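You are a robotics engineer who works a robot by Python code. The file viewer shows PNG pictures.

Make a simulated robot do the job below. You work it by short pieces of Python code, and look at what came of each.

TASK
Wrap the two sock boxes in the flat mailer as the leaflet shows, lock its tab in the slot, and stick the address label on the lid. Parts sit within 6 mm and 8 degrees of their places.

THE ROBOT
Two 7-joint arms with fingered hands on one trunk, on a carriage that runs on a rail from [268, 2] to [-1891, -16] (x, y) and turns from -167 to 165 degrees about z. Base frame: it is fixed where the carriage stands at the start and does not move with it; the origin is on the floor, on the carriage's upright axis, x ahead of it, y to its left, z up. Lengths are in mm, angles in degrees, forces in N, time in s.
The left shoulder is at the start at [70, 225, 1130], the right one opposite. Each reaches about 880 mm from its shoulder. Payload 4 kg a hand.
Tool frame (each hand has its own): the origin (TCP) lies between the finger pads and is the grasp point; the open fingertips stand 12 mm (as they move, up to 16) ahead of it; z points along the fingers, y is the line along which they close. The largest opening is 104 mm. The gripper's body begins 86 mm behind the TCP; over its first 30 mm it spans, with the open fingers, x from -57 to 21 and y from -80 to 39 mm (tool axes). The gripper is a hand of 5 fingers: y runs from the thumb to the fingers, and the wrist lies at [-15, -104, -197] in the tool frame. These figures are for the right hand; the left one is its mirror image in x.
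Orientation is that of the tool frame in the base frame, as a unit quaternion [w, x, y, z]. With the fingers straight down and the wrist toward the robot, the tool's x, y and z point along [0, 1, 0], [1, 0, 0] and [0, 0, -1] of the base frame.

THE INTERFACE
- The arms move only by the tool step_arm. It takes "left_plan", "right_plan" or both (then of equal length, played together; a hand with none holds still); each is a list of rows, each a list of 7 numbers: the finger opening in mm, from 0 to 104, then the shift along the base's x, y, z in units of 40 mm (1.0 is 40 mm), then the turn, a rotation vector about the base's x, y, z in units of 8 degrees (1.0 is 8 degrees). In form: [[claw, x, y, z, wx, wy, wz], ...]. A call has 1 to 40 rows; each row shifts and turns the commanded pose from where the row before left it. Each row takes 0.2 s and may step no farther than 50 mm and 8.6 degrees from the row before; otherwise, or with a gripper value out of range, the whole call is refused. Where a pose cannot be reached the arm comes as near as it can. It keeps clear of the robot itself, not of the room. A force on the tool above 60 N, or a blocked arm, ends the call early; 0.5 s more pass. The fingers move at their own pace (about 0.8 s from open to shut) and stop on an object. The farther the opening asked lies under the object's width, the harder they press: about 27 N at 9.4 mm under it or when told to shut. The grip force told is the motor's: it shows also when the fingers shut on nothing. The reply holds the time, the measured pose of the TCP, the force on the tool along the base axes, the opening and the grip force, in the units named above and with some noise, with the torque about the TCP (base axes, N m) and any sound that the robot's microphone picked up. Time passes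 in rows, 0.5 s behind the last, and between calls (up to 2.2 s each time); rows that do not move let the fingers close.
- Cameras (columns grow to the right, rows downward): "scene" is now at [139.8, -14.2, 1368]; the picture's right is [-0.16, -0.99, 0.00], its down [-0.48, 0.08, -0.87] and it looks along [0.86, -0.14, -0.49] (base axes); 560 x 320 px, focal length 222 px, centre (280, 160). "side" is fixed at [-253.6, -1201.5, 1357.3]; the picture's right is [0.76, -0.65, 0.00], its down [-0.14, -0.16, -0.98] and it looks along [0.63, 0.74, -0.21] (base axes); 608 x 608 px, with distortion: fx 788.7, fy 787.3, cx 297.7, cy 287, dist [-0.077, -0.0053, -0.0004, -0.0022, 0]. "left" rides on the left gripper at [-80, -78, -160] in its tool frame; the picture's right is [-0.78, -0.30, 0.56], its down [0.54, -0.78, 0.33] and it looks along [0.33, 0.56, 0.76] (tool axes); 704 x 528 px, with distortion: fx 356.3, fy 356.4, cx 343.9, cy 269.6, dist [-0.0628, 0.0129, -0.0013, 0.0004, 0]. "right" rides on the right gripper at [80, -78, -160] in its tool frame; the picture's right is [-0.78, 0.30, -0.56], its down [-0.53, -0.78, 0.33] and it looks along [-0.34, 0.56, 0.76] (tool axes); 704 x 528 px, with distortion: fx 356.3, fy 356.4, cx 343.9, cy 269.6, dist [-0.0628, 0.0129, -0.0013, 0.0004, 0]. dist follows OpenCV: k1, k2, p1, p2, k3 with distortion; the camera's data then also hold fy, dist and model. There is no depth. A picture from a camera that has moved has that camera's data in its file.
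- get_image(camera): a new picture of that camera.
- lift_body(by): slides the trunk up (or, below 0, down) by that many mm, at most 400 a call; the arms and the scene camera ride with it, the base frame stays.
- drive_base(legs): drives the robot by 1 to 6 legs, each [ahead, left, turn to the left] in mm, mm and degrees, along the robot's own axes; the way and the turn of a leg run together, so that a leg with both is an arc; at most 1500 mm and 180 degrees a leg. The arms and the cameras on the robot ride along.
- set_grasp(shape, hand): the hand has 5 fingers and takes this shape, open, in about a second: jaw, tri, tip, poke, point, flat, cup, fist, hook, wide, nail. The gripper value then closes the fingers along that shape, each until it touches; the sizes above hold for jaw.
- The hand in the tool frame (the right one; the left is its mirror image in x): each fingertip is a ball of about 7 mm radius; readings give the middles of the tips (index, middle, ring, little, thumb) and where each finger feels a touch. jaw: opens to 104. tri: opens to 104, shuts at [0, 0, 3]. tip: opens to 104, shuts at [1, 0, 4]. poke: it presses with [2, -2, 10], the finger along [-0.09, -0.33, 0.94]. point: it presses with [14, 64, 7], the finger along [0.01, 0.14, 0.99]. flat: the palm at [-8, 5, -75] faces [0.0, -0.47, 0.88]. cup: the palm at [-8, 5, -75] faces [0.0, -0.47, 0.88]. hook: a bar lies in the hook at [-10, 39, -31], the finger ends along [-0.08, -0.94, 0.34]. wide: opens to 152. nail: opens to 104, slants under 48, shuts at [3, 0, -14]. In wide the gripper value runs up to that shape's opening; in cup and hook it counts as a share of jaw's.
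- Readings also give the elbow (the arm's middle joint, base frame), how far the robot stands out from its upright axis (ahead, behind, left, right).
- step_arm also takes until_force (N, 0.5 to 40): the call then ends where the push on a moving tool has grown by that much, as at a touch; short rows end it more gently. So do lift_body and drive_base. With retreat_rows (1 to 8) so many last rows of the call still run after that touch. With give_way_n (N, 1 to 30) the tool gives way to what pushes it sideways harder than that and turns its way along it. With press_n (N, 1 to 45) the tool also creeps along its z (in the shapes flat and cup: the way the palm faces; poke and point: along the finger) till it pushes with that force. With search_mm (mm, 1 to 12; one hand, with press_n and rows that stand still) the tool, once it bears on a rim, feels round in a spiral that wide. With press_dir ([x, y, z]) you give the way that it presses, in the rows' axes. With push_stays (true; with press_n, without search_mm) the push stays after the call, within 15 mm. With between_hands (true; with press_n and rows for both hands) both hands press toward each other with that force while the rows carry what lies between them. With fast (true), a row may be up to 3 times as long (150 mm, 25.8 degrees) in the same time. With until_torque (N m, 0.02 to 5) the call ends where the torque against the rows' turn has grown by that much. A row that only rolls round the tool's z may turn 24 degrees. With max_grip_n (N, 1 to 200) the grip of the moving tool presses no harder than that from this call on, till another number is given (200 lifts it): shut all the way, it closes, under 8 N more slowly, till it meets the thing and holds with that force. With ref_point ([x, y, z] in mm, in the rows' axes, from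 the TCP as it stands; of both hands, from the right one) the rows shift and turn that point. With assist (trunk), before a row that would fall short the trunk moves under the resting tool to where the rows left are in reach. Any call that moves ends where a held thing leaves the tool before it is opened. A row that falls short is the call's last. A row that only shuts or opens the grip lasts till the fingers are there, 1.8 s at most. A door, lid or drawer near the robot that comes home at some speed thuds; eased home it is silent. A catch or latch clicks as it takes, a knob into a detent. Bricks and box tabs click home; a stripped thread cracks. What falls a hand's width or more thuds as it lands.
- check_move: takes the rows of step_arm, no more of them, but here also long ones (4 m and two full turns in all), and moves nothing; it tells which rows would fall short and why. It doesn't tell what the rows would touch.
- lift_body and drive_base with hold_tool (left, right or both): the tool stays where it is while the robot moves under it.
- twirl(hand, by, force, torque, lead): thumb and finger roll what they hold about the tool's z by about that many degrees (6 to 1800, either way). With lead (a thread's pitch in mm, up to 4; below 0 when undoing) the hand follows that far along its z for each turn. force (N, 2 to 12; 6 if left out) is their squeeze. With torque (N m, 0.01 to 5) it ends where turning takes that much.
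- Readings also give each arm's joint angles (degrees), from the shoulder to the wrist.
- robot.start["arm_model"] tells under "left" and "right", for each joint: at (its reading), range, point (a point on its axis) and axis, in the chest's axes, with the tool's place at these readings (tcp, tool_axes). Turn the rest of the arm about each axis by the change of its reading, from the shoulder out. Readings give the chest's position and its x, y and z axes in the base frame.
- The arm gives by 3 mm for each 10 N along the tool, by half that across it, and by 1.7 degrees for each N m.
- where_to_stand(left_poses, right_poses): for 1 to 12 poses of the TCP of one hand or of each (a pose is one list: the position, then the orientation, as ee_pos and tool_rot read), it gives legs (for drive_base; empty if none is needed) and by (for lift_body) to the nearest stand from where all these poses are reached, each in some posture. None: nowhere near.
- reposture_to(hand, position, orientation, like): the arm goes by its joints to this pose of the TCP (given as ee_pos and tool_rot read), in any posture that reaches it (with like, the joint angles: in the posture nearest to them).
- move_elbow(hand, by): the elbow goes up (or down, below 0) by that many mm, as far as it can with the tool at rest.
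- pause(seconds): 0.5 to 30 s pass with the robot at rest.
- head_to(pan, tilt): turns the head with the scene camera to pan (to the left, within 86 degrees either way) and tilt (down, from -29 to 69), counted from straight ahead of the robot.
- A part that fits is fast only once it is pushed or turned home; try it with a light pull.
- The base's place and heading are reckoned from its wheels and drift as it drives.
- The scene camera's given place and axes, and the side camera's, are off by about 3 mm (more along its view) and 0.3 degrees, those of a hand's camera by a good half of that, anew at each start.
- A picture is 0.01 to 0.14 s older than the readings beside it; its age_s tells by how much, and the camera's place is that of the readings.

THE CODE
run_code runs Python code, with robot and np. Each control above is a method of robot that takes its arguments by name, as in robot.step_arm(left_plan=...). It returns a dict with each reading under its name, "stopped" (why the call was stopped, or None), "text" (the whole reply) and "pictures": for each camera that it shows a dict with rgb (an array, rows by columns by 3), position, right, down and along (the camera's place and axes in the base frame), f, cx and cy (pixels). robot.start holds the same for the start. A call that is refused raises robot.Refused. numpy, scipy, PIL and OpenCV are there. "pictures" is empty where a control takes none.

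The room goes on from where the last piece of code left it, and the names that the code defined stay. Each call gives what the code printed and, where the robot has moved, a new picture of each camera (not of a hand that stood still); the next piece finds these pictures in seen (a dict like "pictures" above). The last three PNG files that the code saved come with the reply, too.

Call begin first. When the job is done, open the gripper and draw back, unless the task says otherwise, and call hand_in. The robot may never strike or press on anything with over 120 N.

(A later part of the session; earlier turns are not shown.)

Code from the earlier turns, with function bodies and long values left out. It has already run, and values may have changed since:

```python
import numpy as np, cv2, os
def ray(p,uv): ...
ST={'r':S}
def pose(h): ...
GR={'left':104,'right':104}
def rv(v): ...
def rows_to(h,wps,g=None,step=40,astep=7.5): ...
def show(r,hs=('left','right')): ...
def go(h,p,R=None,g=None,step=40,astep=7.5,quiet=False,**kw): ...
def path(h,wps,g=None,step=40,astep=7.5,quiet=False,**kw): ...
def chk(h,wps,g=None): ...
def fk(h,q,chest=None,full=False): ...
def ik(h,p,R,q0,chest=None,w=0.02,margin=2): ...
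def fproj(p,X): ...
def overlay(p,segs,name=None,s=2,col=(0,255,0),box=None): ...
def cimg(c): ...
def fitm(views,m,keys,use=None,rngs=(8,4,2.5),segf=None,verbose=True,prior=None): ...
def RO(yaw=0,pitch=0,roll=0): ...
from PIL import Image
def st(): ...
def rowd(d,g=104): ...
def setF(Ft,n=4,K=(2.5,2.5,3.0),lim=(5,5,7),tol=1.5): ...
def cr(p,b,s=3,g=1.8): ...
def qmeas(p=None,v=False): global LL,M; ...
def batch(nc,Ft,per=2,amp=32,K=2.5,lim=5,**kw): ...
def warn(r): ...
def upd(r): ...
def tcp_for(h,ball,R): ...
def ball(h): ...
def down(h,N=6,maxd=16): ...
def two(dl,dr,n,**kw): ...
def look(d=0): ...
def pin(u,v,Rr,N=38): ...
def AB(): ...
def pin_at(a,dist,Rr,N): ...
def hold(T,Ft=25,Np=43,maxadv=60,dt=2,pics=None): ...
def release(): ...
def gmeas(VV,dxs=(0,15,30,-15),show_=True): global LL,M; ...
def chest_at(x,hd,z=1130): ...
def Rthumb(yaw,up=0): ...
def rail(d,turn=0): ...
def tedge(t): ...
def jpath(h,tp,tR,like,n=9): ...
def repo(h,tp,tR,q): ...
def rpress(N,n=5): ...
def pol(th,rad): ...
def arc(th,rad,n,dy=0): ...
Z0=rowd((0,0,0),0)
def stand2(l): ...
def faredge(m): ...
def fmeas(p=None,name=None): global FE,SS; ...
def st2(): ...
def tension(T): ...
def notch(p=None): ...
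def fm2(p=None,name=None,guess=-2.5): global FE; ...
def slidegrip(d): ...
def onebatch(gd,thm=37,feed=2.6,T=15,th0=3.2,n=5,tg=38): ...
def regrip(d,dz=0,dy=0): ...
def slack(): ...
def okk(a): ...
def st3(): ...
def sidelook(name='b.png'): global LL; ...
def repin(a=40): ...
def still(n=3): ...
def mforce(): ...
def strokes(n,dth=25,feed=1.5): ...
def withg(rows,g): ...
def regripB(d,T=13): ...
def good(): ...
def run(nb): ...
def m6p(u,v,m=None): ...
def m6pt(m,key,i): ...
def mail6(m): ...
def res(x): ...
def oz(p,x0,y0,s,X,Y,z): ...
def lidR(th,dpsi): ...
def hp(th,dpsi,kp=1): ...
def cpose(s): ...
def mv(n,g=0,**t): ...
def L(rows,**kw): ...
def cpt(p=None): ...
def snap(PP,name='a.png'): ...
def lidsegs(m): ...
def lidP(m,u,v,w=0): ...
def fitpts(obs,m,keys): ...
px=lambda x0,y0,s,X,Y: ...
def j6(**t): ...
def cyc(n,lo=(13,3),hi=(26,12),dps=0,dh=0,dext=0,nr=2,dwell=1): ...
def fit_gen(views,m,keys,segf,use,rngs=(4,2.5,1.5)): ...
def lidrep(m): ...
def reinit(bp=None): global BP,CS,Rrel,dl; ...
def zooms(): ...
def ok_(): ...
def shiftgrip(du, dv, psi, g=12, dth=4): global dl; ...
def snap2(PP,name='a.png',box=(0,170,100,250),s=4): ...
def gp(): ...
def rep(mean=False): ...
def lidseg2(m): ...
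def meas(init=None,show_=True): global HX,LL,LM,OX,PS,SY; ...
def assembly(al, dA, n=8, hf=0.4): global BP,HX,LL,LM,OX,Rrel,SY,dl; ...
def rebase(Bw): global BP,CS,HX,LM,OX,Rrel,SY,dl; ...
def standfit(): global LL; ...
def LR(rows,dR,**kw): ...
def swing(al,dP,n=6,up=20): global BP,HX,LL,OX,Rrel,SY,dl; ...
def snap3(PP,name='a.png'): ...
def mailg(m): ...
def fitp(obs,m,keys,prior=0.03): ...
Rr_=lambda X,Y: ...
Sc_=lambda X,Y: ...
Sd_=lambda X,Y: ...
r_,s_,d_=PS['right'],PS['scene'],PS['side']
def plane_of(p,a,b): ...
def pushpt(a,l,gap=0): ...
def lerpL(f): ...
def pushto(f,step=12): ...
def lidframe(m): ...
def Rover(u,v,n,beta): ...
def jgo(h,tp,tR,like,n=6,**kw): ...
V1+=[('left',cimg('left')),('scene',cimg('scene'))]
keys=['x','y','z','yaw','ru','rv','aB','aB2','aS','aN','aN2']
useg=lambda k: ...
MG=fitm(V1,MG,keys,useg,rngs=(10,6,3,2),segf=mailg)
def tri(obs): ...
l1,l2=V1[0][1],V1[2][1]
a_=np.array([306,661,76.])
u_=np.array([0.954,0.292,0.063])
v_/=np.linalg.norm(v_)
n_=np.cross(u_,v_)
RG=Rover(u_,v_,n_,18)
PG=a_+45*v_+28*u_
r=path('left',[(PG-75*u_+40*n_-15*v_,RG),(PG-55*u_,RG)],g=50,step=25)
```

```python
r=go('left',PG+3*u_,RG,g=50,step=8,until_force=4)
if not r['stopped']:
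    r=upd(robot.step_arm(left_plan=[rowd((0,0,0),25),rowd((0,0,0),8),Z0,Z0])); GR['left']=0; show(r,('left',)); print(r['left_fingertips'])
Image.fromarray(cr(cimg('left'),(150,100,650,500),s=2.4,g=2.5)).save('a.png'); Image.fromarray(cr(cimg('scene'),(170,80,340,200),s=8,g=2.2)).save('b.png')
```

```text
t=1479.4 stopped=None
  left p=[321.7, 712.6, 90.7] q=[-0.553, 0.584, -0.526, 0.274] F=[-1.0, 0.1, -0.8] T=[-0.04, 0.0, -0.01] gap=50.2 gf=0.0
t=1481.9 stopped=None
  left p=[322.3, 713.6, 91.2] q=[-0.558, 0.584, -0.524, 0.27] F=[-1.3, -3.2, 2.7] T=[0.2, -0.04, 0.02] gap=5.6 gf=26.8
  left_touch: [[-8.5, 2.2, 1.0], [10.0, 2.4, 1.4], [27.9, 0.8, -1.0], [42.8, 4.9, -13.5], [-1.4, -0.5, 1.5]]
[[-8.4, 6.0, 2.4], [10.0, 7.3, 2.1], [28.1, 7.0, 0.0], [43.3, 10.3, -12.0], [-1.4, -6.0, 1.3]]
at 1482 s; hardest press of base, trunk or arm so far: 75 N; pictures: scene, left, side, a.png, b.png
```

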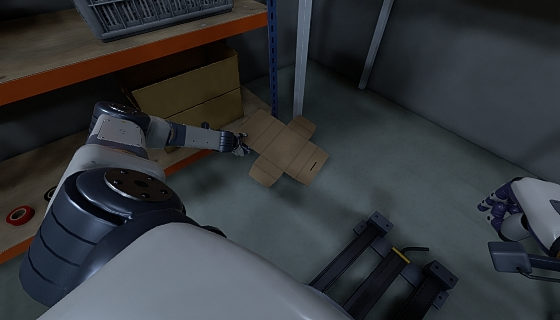

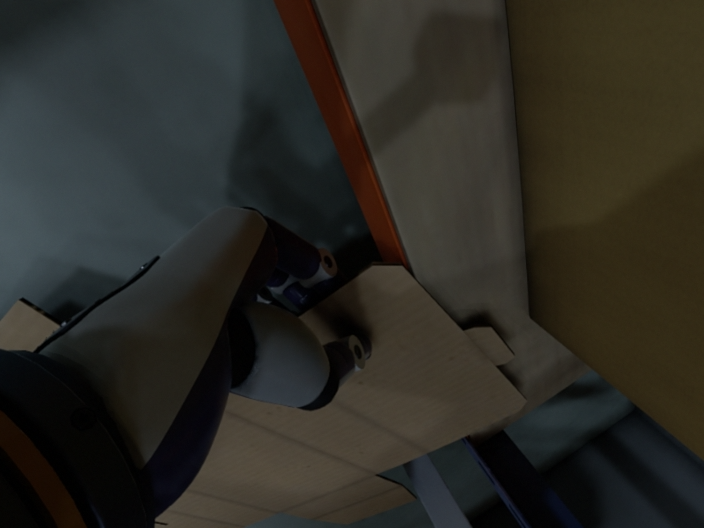

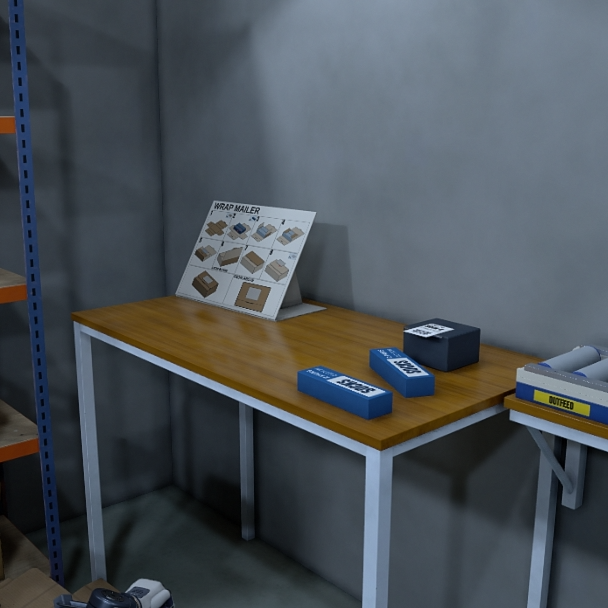

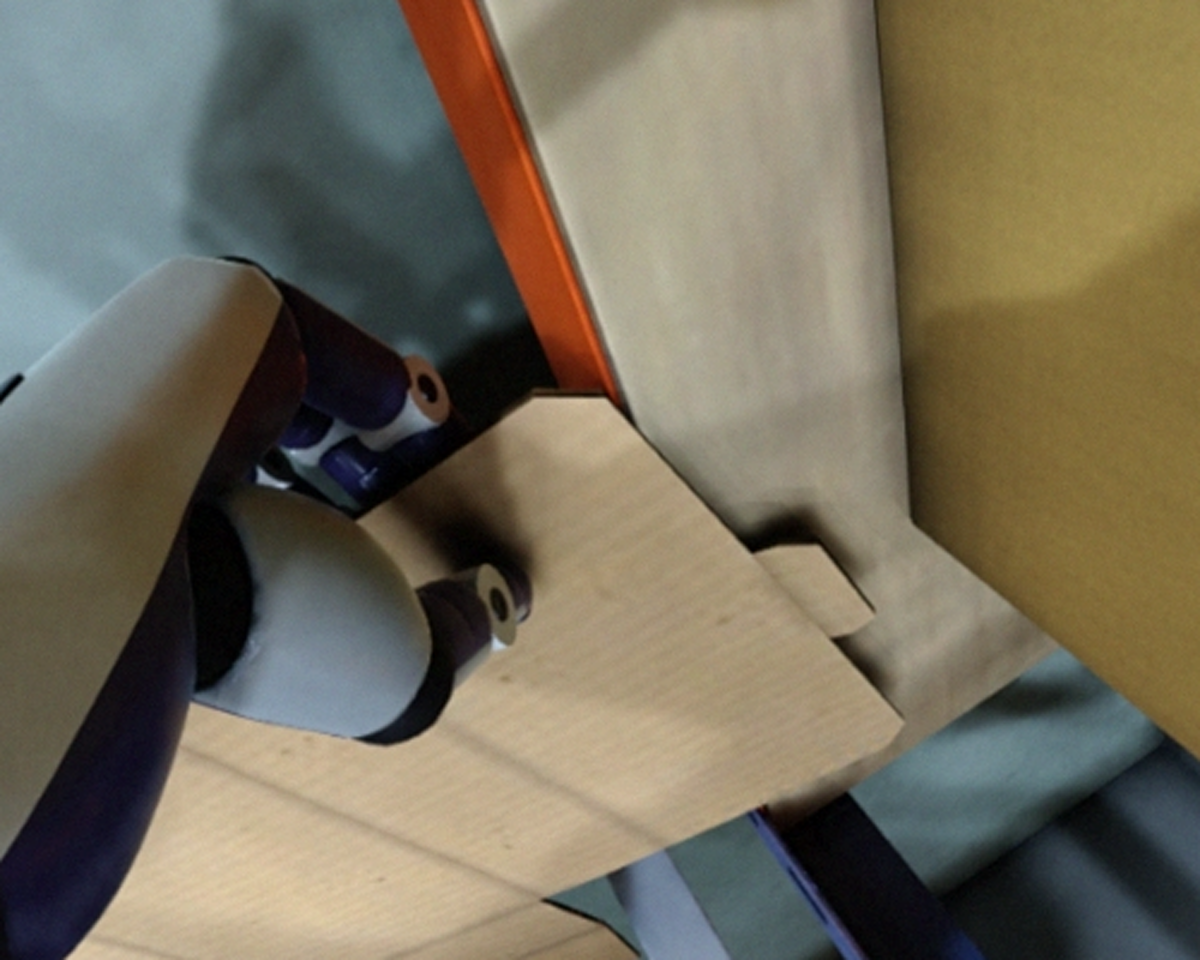

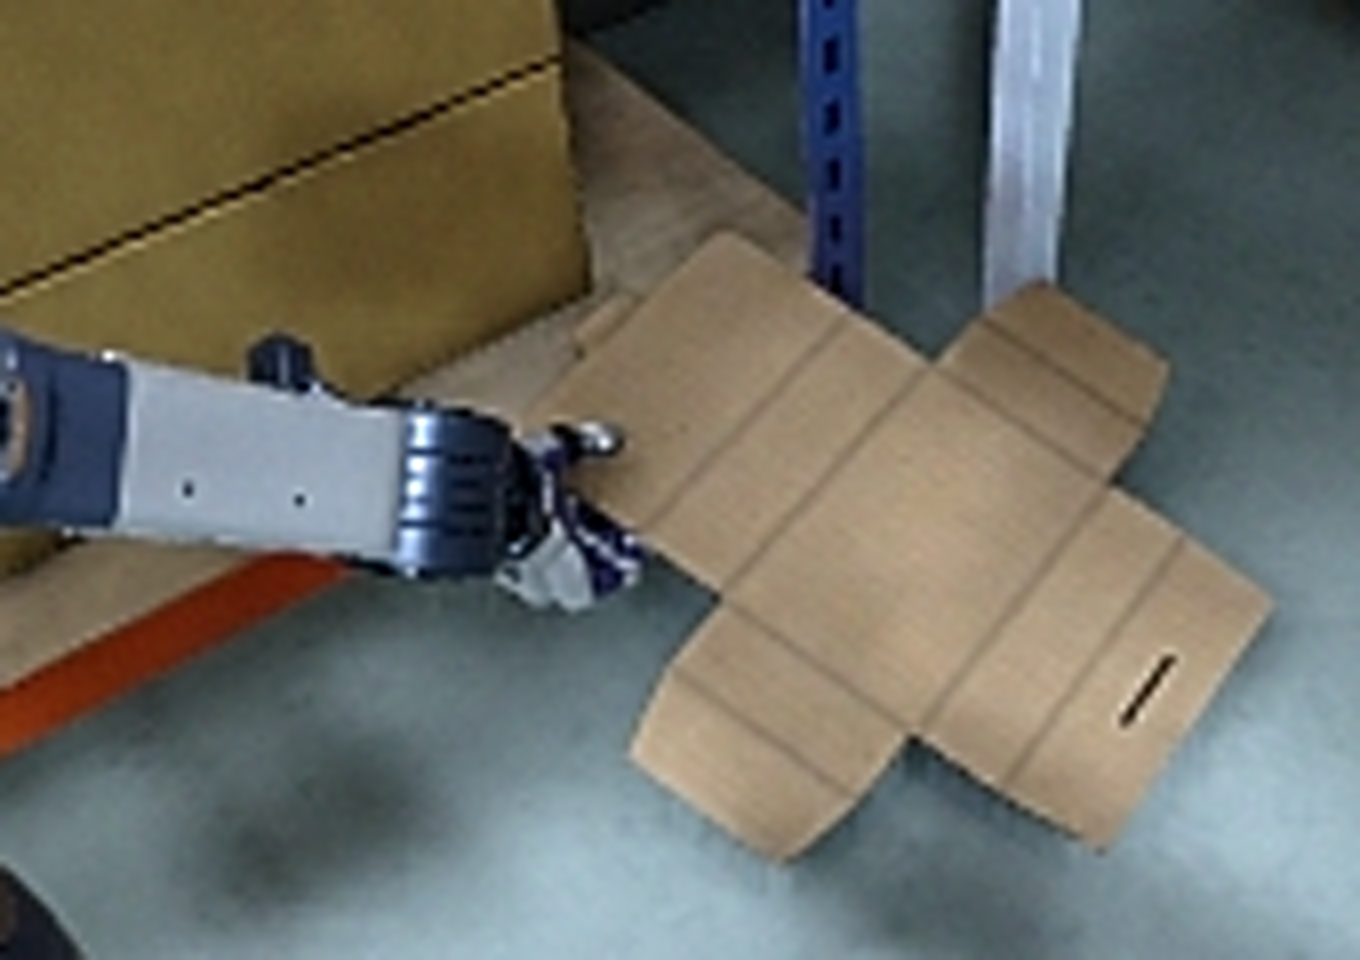

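```python
RG0=Rover(u_,v_,n_,3)
r=path('left',[(PG+[-8,-8,28],RG0),(PG+[-60,-70,60],RG0),(PG+[-90,-170,130],RG0)],step=15); print(r['left_joint angles'],r['left_elbow'])
Image.fromarray(cr(cimg('scene'),(150,70,380,240),s=6,g=2.2)).save('b.png')
```

```text
t=1486.1 stopped=None
  left p=[226.5, 540.7, 215.1] q=[0.623, -0.509, 0.486, -0.341] F=[0.3, 0.3, -0.1] T=[0.06, 0.05, -0.03] gap=4.3 gf=26.7
  left_touch: [[-4.2, 2.1, 2.8], [10.5, 2.0, 2.7], [26.9, 1.3, 0.1], None, [0.0, -0.8, 1.0]]
[-14.0, 89.9, -43.9, 123.3, -27.3, -51.5, -75.3] [-126.5, 570.6, 545.2]
at 1486 s; hardest press of base, trunk or arm so far: 75 N; pictures: scene, left, side, b.png
```

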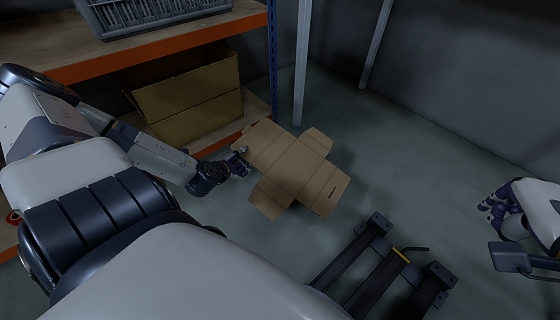

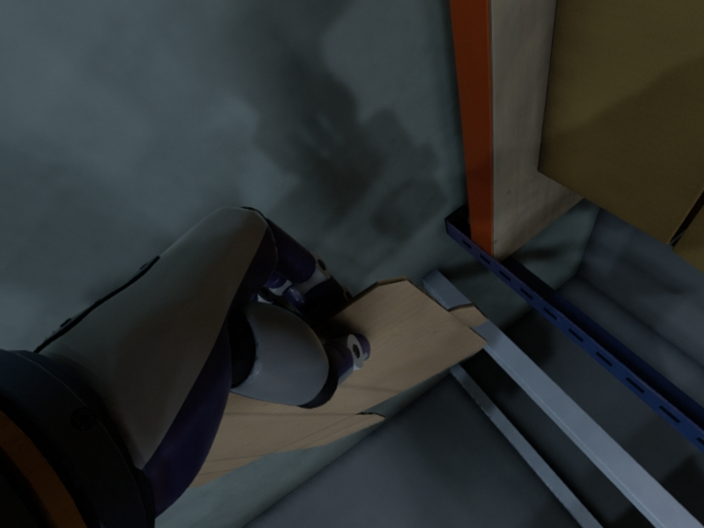

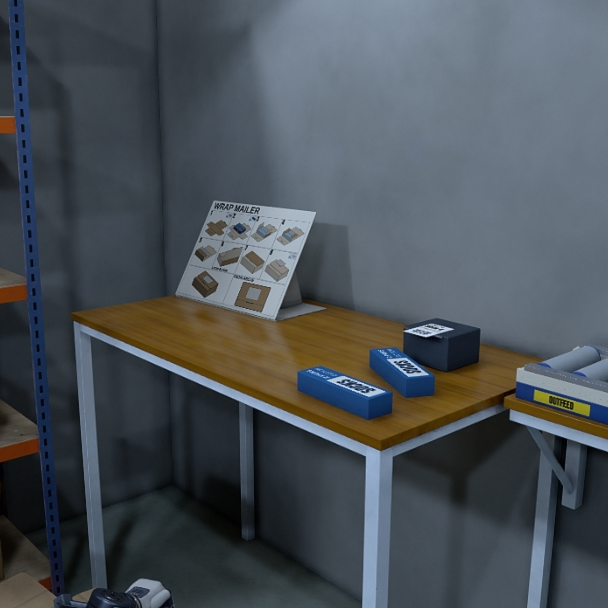

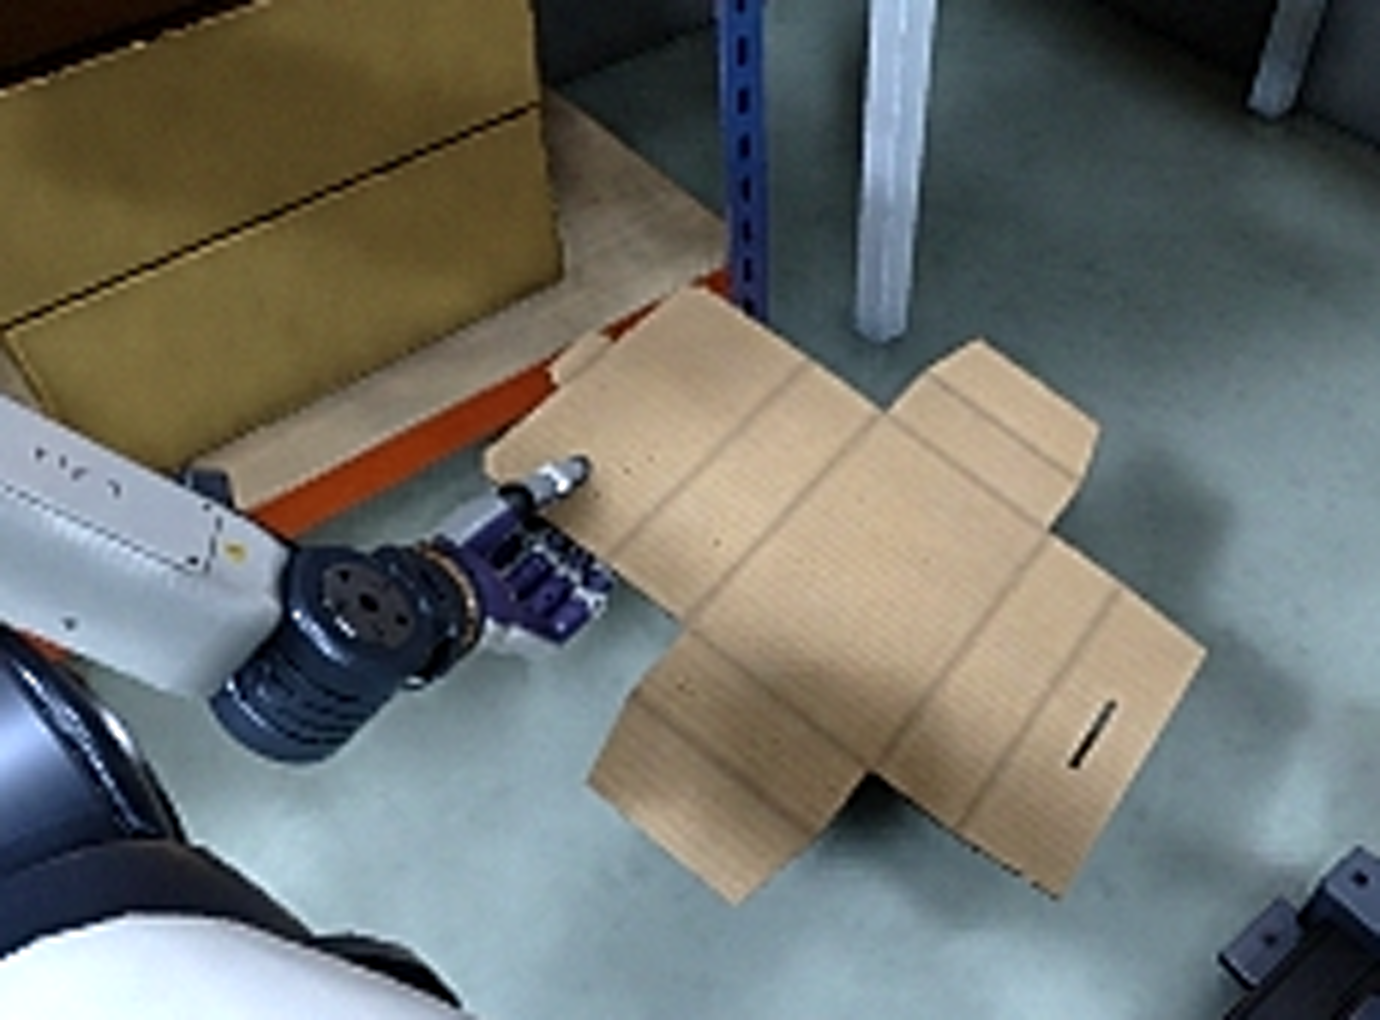

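```python
EX,EY,EZ=np.eye(3)
RT=Rover(EX,rv([8,0,0])@EY,rv([8,0,0])@EZ,0)
r=go('left',(250,520,300),RT,step=15,astep=4); print(r['left_joint angles'],r['left_elbow'])
r=upd(robot.lift_body(by=380)); print(r['stopped'],r['chest position'],r['left_ee_pos'],r['left_finger_force'])
upd(robot.head_to(pan=15,tilt=42))
p=cimg('scene'); Image.fromarray(cr(p,(0,0,560,320),s=2.4,g=1.5)).save('b.png')
```

```text
t=1487.8 stopped=None
  left p=[250.6, 519.0, 302.3] q=[0.532, -0.464, 0.534, -0.464] F=[1.1, -0.4, -0.3] T=[0.08, 0.01, 0.0] gap=4.3 gf=26.7
  left_touch: [[-3.9, 1.5, 2.5], [10.2, 2.1, 1.5], [26.5, 1.1, 0.7], None, [0.1, -0.7, 0.4]]
[-4.7, 111.0, -49.6, 127.6, -44.8, -28.9, -49.7] [-111.3, 555.0, 670.8]
None [-93.7, -1.0, 941.2] [251.4, 521.3, 681.5] 27.0
at 1494 s; hardest press of base, trunk or arm so far: 75 N; pictures: scene, right, left, side, b.png
```

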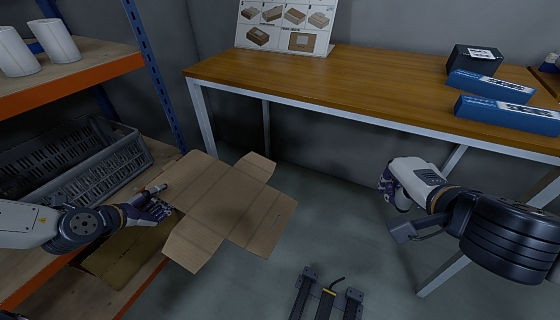

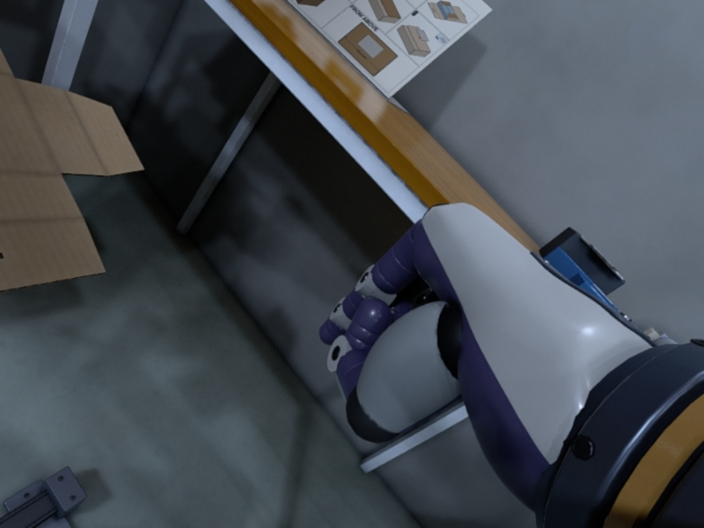

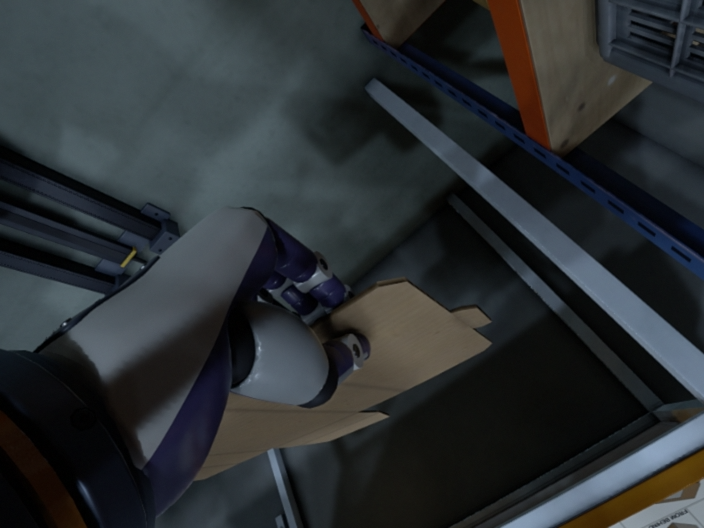

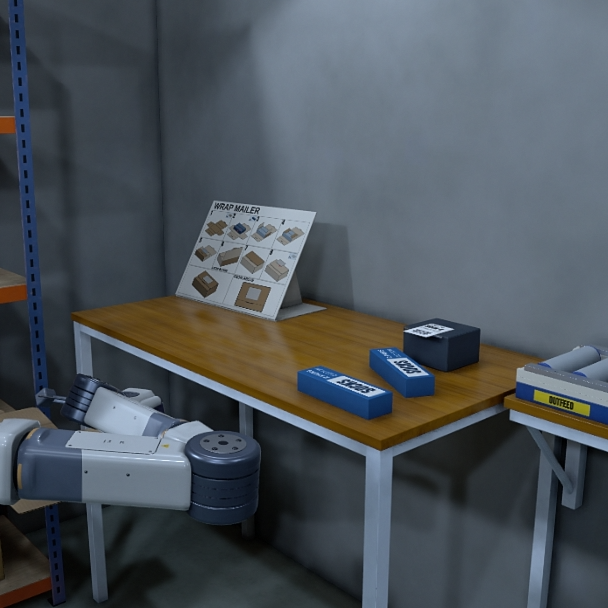

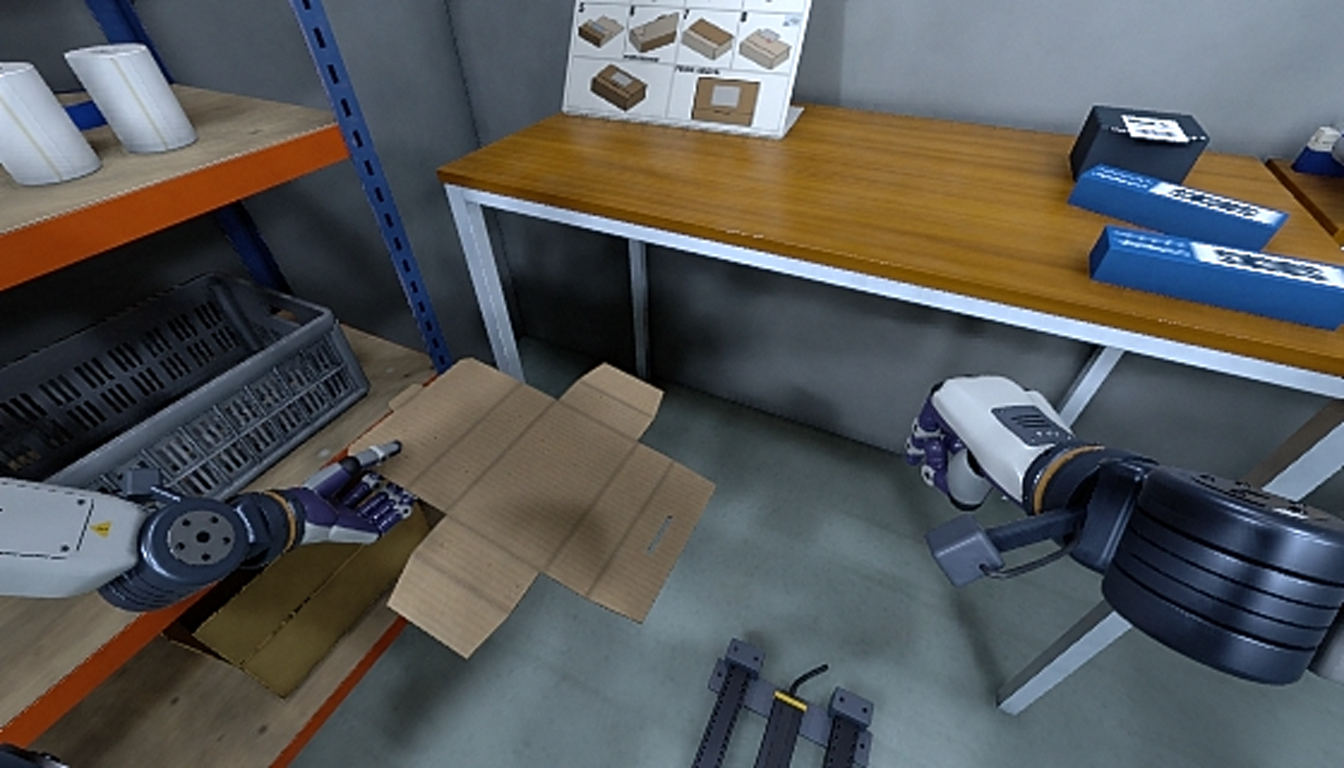

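```python
r=upd(robot.lift_body(by=290)); print(r['stopped'],r['chest position'],r['left_ee_pos'],r['right_ee_pos'],r['left_finger_force'])
r=go('right',(420,-200,1090),RO(40,25)); print(r['right_joint angles'])
r=go('left',(330,400,990),RT,step=20); print(r['left_joint angles'],r['left_elbow'])
V=[('scene',cimg('scene')),('right',cimg('right')),('side',cimg('side'))]
pl,Rl=pose('left')
m0={**MG,'x':pl[0]+72,'y':pl[1]-160,'z':pl[2]-45,'yaw':0,'ru':20,'rv':0,'aB':-6,'aB2':-6,'aS':0,'aS2':0,'aN':0,'aN2':0,'aF':0,'aF2':0}
Image.fromarray(np.hstack([overlay(V[0][1],mailg(m0).values(),s=3,box=(80,60,380,320)),overlay(V[1][1],mailg(m0).values(),s=2,box=(0,0,350,390))])).save('a.png')
```

```text
None [-94.4, -0.7, 1230.0] [251.2, 520.3, 970.0] [389.1, -9.1, 1088.8] 26.9
t=1500.0 stopped=None
  right p=[419.9, -200.0, 1088.5] q=[0.09, 0.412, 0.885, 0.197] F=[0.1, 0.1, 0.1] T=[0.0, -0.04, 0.01] gap=0.0 gf=0.0
  left_touch: [[-4.6, 1.5, 3.1], [10.6, 1.7, 3.6], [29.2, 1.8, 0.9], None, [0.1, -0.7, 0.8]]
[78.3, 98.1, -80.9, 133.2, 76.3, -25.8, 15.1]
t=1502.3 stopped=None
  left p=[329.2, 400.3, 992.6] q=[0.532, -0.463, 0.535, -0.465] F=[0.1, -0.2, -0.3] T=[0.08, 0.01, -0.03] gap=3.0 gf=26.8
  left_touch: [[-6.0, 2.7, 2.9], [12.0, 2.3, 2.6], [29.9, 1.9, 1.3], None, [-0.4, -1.3, 0.8]]
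[-49.5, 112.6, 9.3, 137.0, -5.6, -48.0, -77.5] [-19.6, 560.5, 1299.7]
at 1502 s; hardest press of base, trunk or arm so far: 75 N; pictures: scene, right, left, side, a.png
```

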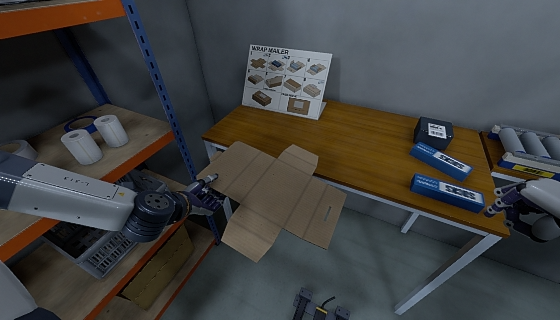

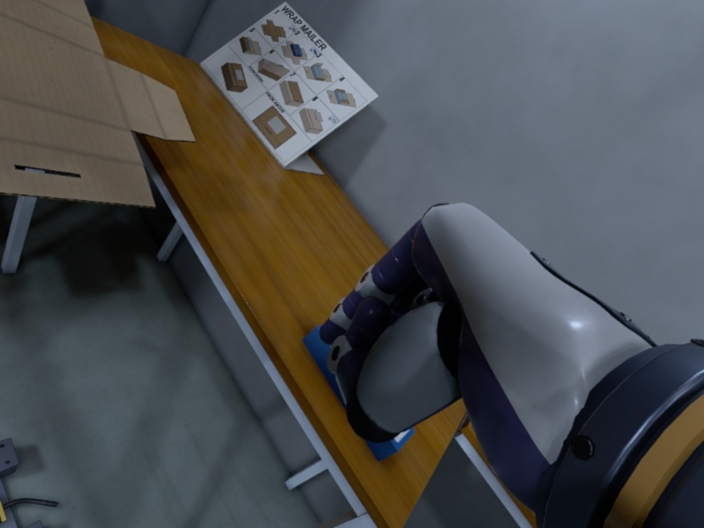

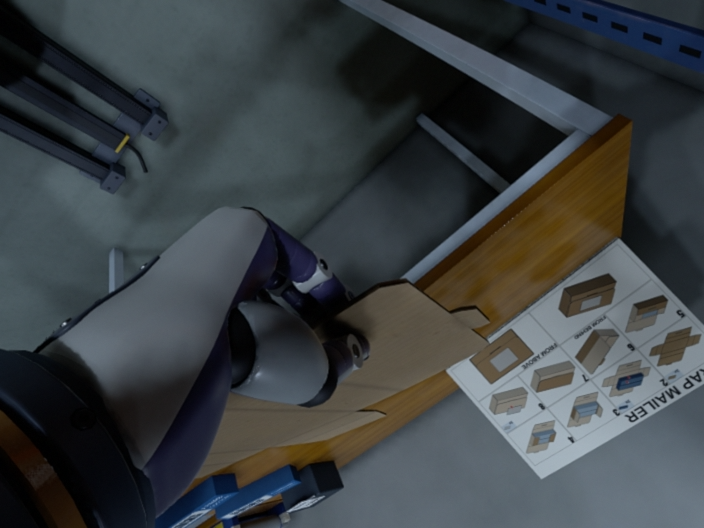

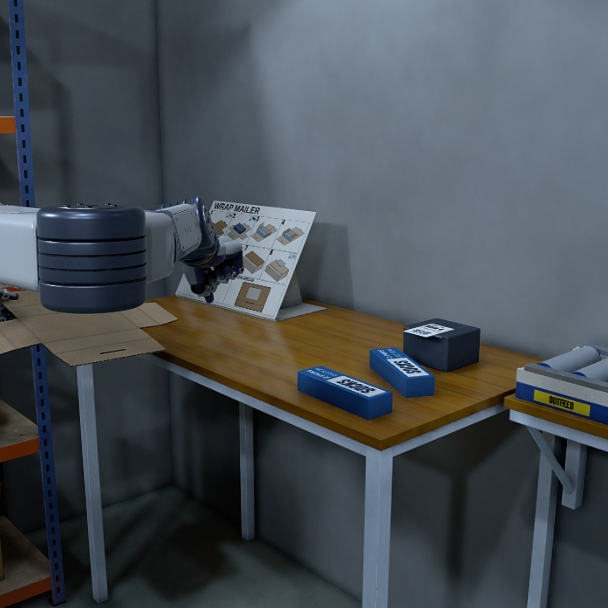

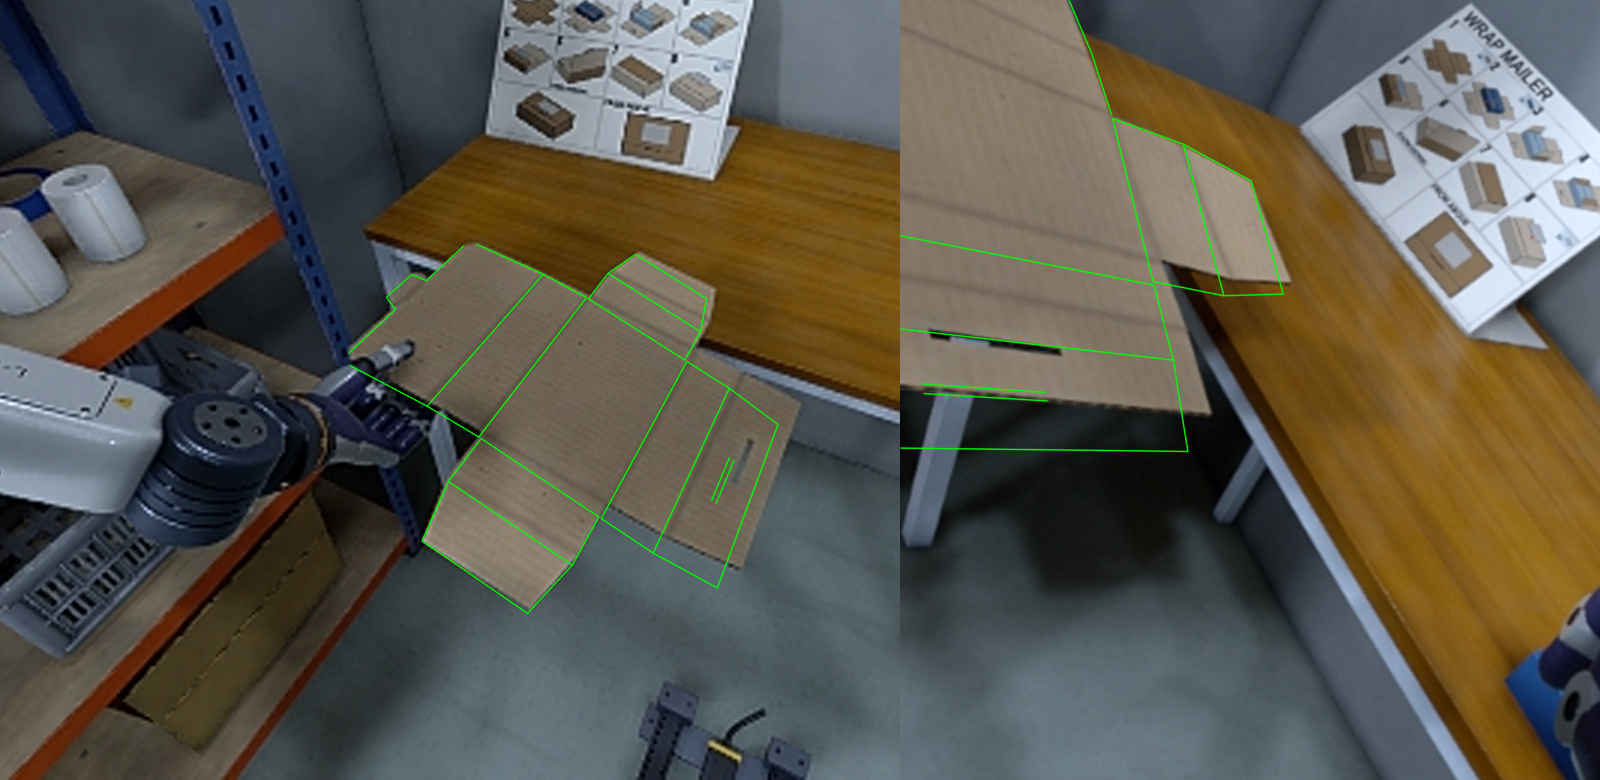

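```python
RT0=Rover(EX,EY,EZ,2); RT4=Rover(EX,rv([4,0,0])@EY,rv([4,0,0])@EZ,0)
w=[((470,320,985),RT),((578,255,965),RT),((578,255,890),RT4)]
chk('left',w+[((578,255,864),RT0)])
r=path('left',w,step=18); print(r['left_joint angles'],r['left_elbow'])
p=cimg('scene'); Image.fromarray(cr(p,(180,90,460,270),s=5,g=1.5)).save('b.png')
```

```text
left hand would fall short: row 4, 5, 6, 7, 8, 9 (row 4: joint 1, 2 at its end (1 is at the shoulder); short by 43.0 mm and 0.0 degrees; another posture of the arm reaches the last pose; with assist the robot looks for a place from which the rows are in reach)
left fingertips at the last pose, as now bent (base frame): [[582.0, 260.0, 857.0], [582.0, 243.0, 856.0], [580.0, 226.0, 856.0], [566.0, 213.0, 856.0], [580.0, 255.0, 869.0]]
  !! left hand out of reach, approached as far as the arm can: row 11 (row 11: joint 1, 2 at its end (1 is at the shoulder); short by 16.0 mm and 0.0 degrees)
t=1505.0 stopped=None
  left p=[472.1, 320.1, 986.9] q=[0.537, -0.465, 0.532, -0.46] F=[0.0, 0.4, 0.2] T=[0.05, 0.02, 0.0] gap=2.8 gf=27.3
  left_touch: [[-4.6, 2.7, 3.6], [12.4, 2.4, 2.6], [28.8, 1.9, 0.6], None, [-0.2, -1.0, 1.0]]
[-66.9, 146.3, 30.3, 117.0, 11.0, -50.1, -62.7] [161.7, 464.3, 1327.1]
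at 1505 s; hardest press of base, trunk or arm so far: 75 N; pictures: scene, left, side, b.png
```

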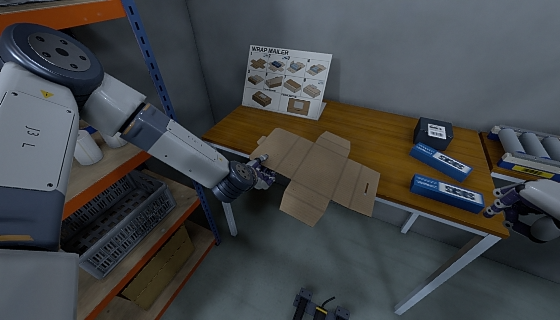

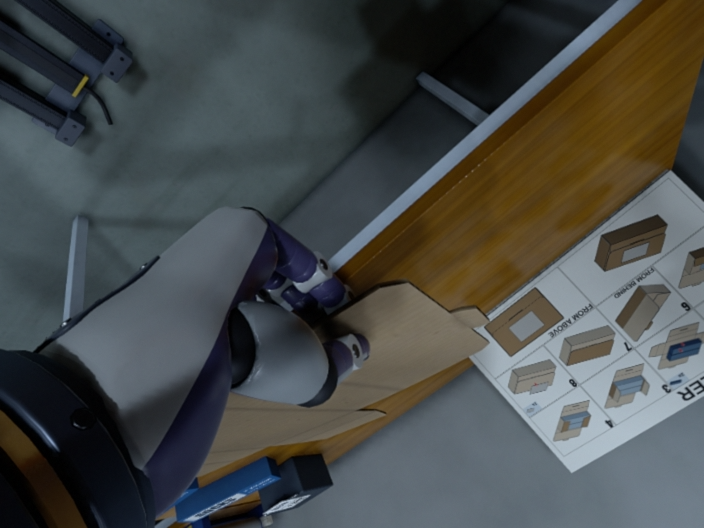

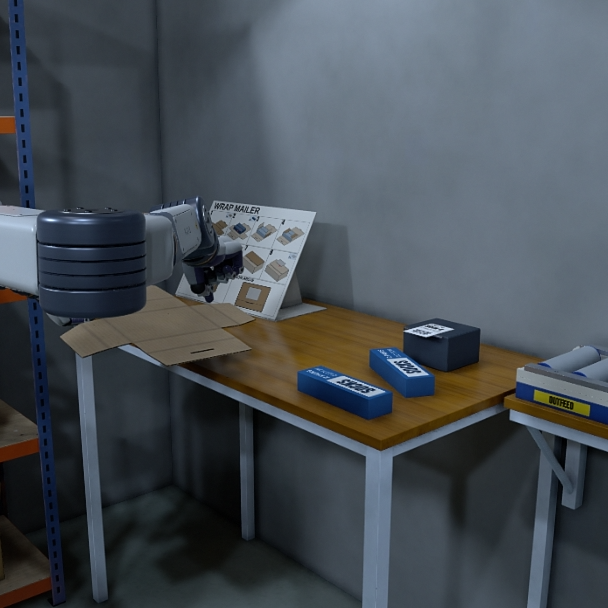

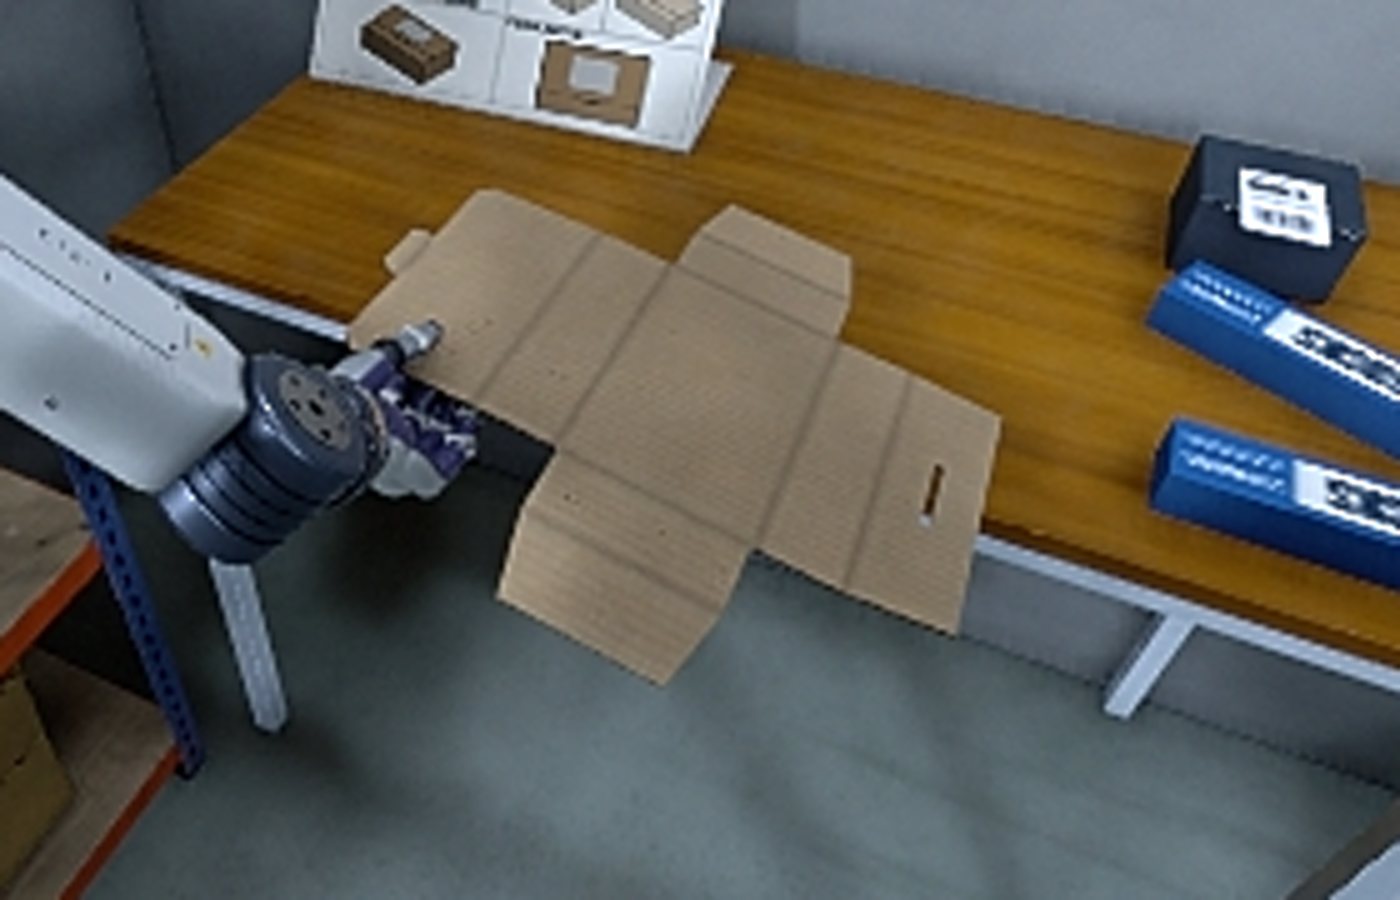

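```python
r=go('left',(400,370,990),RT,step=18); print(r['left_joint angles'],r['left_elbow'])
r=upd(robot.move_elbow(hand='left',by=-250)); print(r['left_joint angles'],r['left_elbow'],r['left_ee_pos'],r['chest position'],r['left_finger_force'])
w=[((578,300,965),RT),((578,300,890),RT4),((578,300,864),RT0)]
c=chk('left',w)
```

```text
t=1506.4 stopped=None
  left p=[400.9, 370.8, 986.9] q=[0.533, -0.463, 0.533, -0.466] F=[0.4, 0.0, -0.1] T=[0.08, 0.05, 0.04] gap=2.8 gf=26.8
  left_touch: [[-4.3, 2.0, 3.7], [11.9, 3.0, 3.7], [29.5, 1.7, 1.1], None, [-0.2, -1.1, 0.8]]
[-61.0, 131.6, 21.0, 127.8, -0.9, -50.1, -64.3] [89.2, 520.4, 1328.2]
  !! left hand out of reach, approached as far as the arm can: row 1
[-64.2, 125.9, 27.4, 128.1, 2.4, -50.0, -73.2] [65.5, 540.7, 1302.3] [401.1, 370.9, 987.1] [-92.6, -1.2, 1229.8] 26.9
left hand would fall short: row 3, 4, 5, 6, 7 (row 3: joint 1, 2 at its end (1 is at the shoulder); short by 49.0 mm and 0.0 degrees; another posture of the arm reaches the last pose; with assist the robot looks for a place from which the rows are in reach)
left fingertips at the last pose, as now bent (base frame): [[579.0, 305.0, 859.0], [579.0, 288.0, 858.0], [577.0, 271.0, 858.0], [563.0, 258.0, 858.0], [577.0, 300.0, 870.0]]
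at 1507 s; hardest press of base, trunk or arm so far: 75 N; pictures: scene, left, side
```

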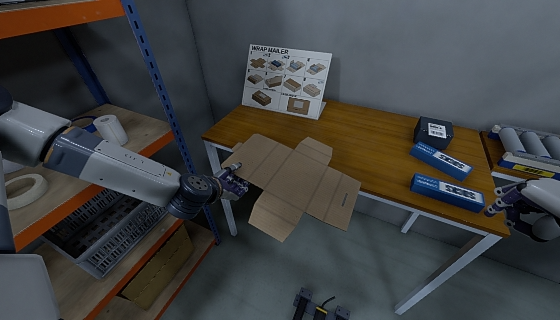

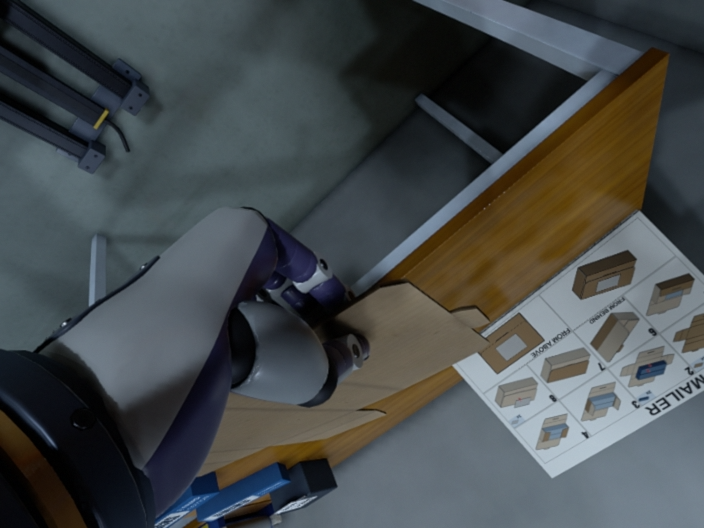

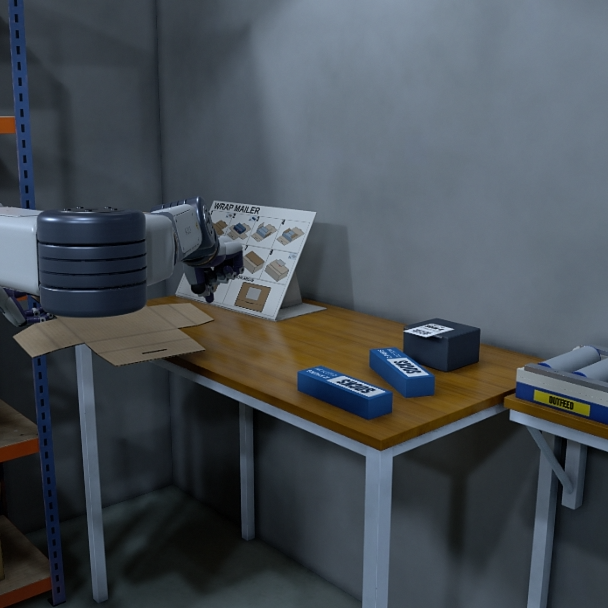

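```python
def reach(h,wps,g=None):
    rows=rows_to(h,wps,g,step=40,astep=8)
    t=robot.check_move(**{h+'_plan':rows[:40]})['text']; okk=t.startswith('every row')
    if not okk: print(t)
    return okk
w=[((395,325,985),RT),((395,325,975),RT4),((395,325,960),RT0)]
if reach('left',w):
    r=go('left',*w[0],step=15)
    rail(578-r['left_ee_pos'][0]-4); print(ST['r']['left_ee_pos'])
    r=upd(robot.lift_body(by=-70)); print(r['left_ee_pos'],r['left_wrist_force'],r['right_ee_pos'])
p=cimg('scene'); Image.fromarray(cr(p,(140,90,420,270),s=5,g=1.5)).save('b.png')
```

```text
t=1508.7 stopped=None
  left p=[394.4, 323.9, 986.6] q=[0.535, -0.463, 0.533, -0.464] F=[-0.1, 0.4, -0.8] T=[0.05, 0.05, 0.04] gap=2.8 gf=26.7
  left_touch: [[-4.8, 3.2, 3.3], [12.4, 2.0, 2.8], [28.2, 2.5, 0.9], None, [-0.6, -1.1, 0.2]]
None [85.5, 5.8, 11.2] [82.7, 1.3, 1231.0]
[571.6, 326.3, 986.3]
[571.7, 326.8, 917.2] [-1.1, -0.1, -0.1] [598.4, -198.3, 1016.0]
at 1512 s; hardest press of base, trunk or arm so far: 75 N; pictures: scene, right, left, side, b.png
```

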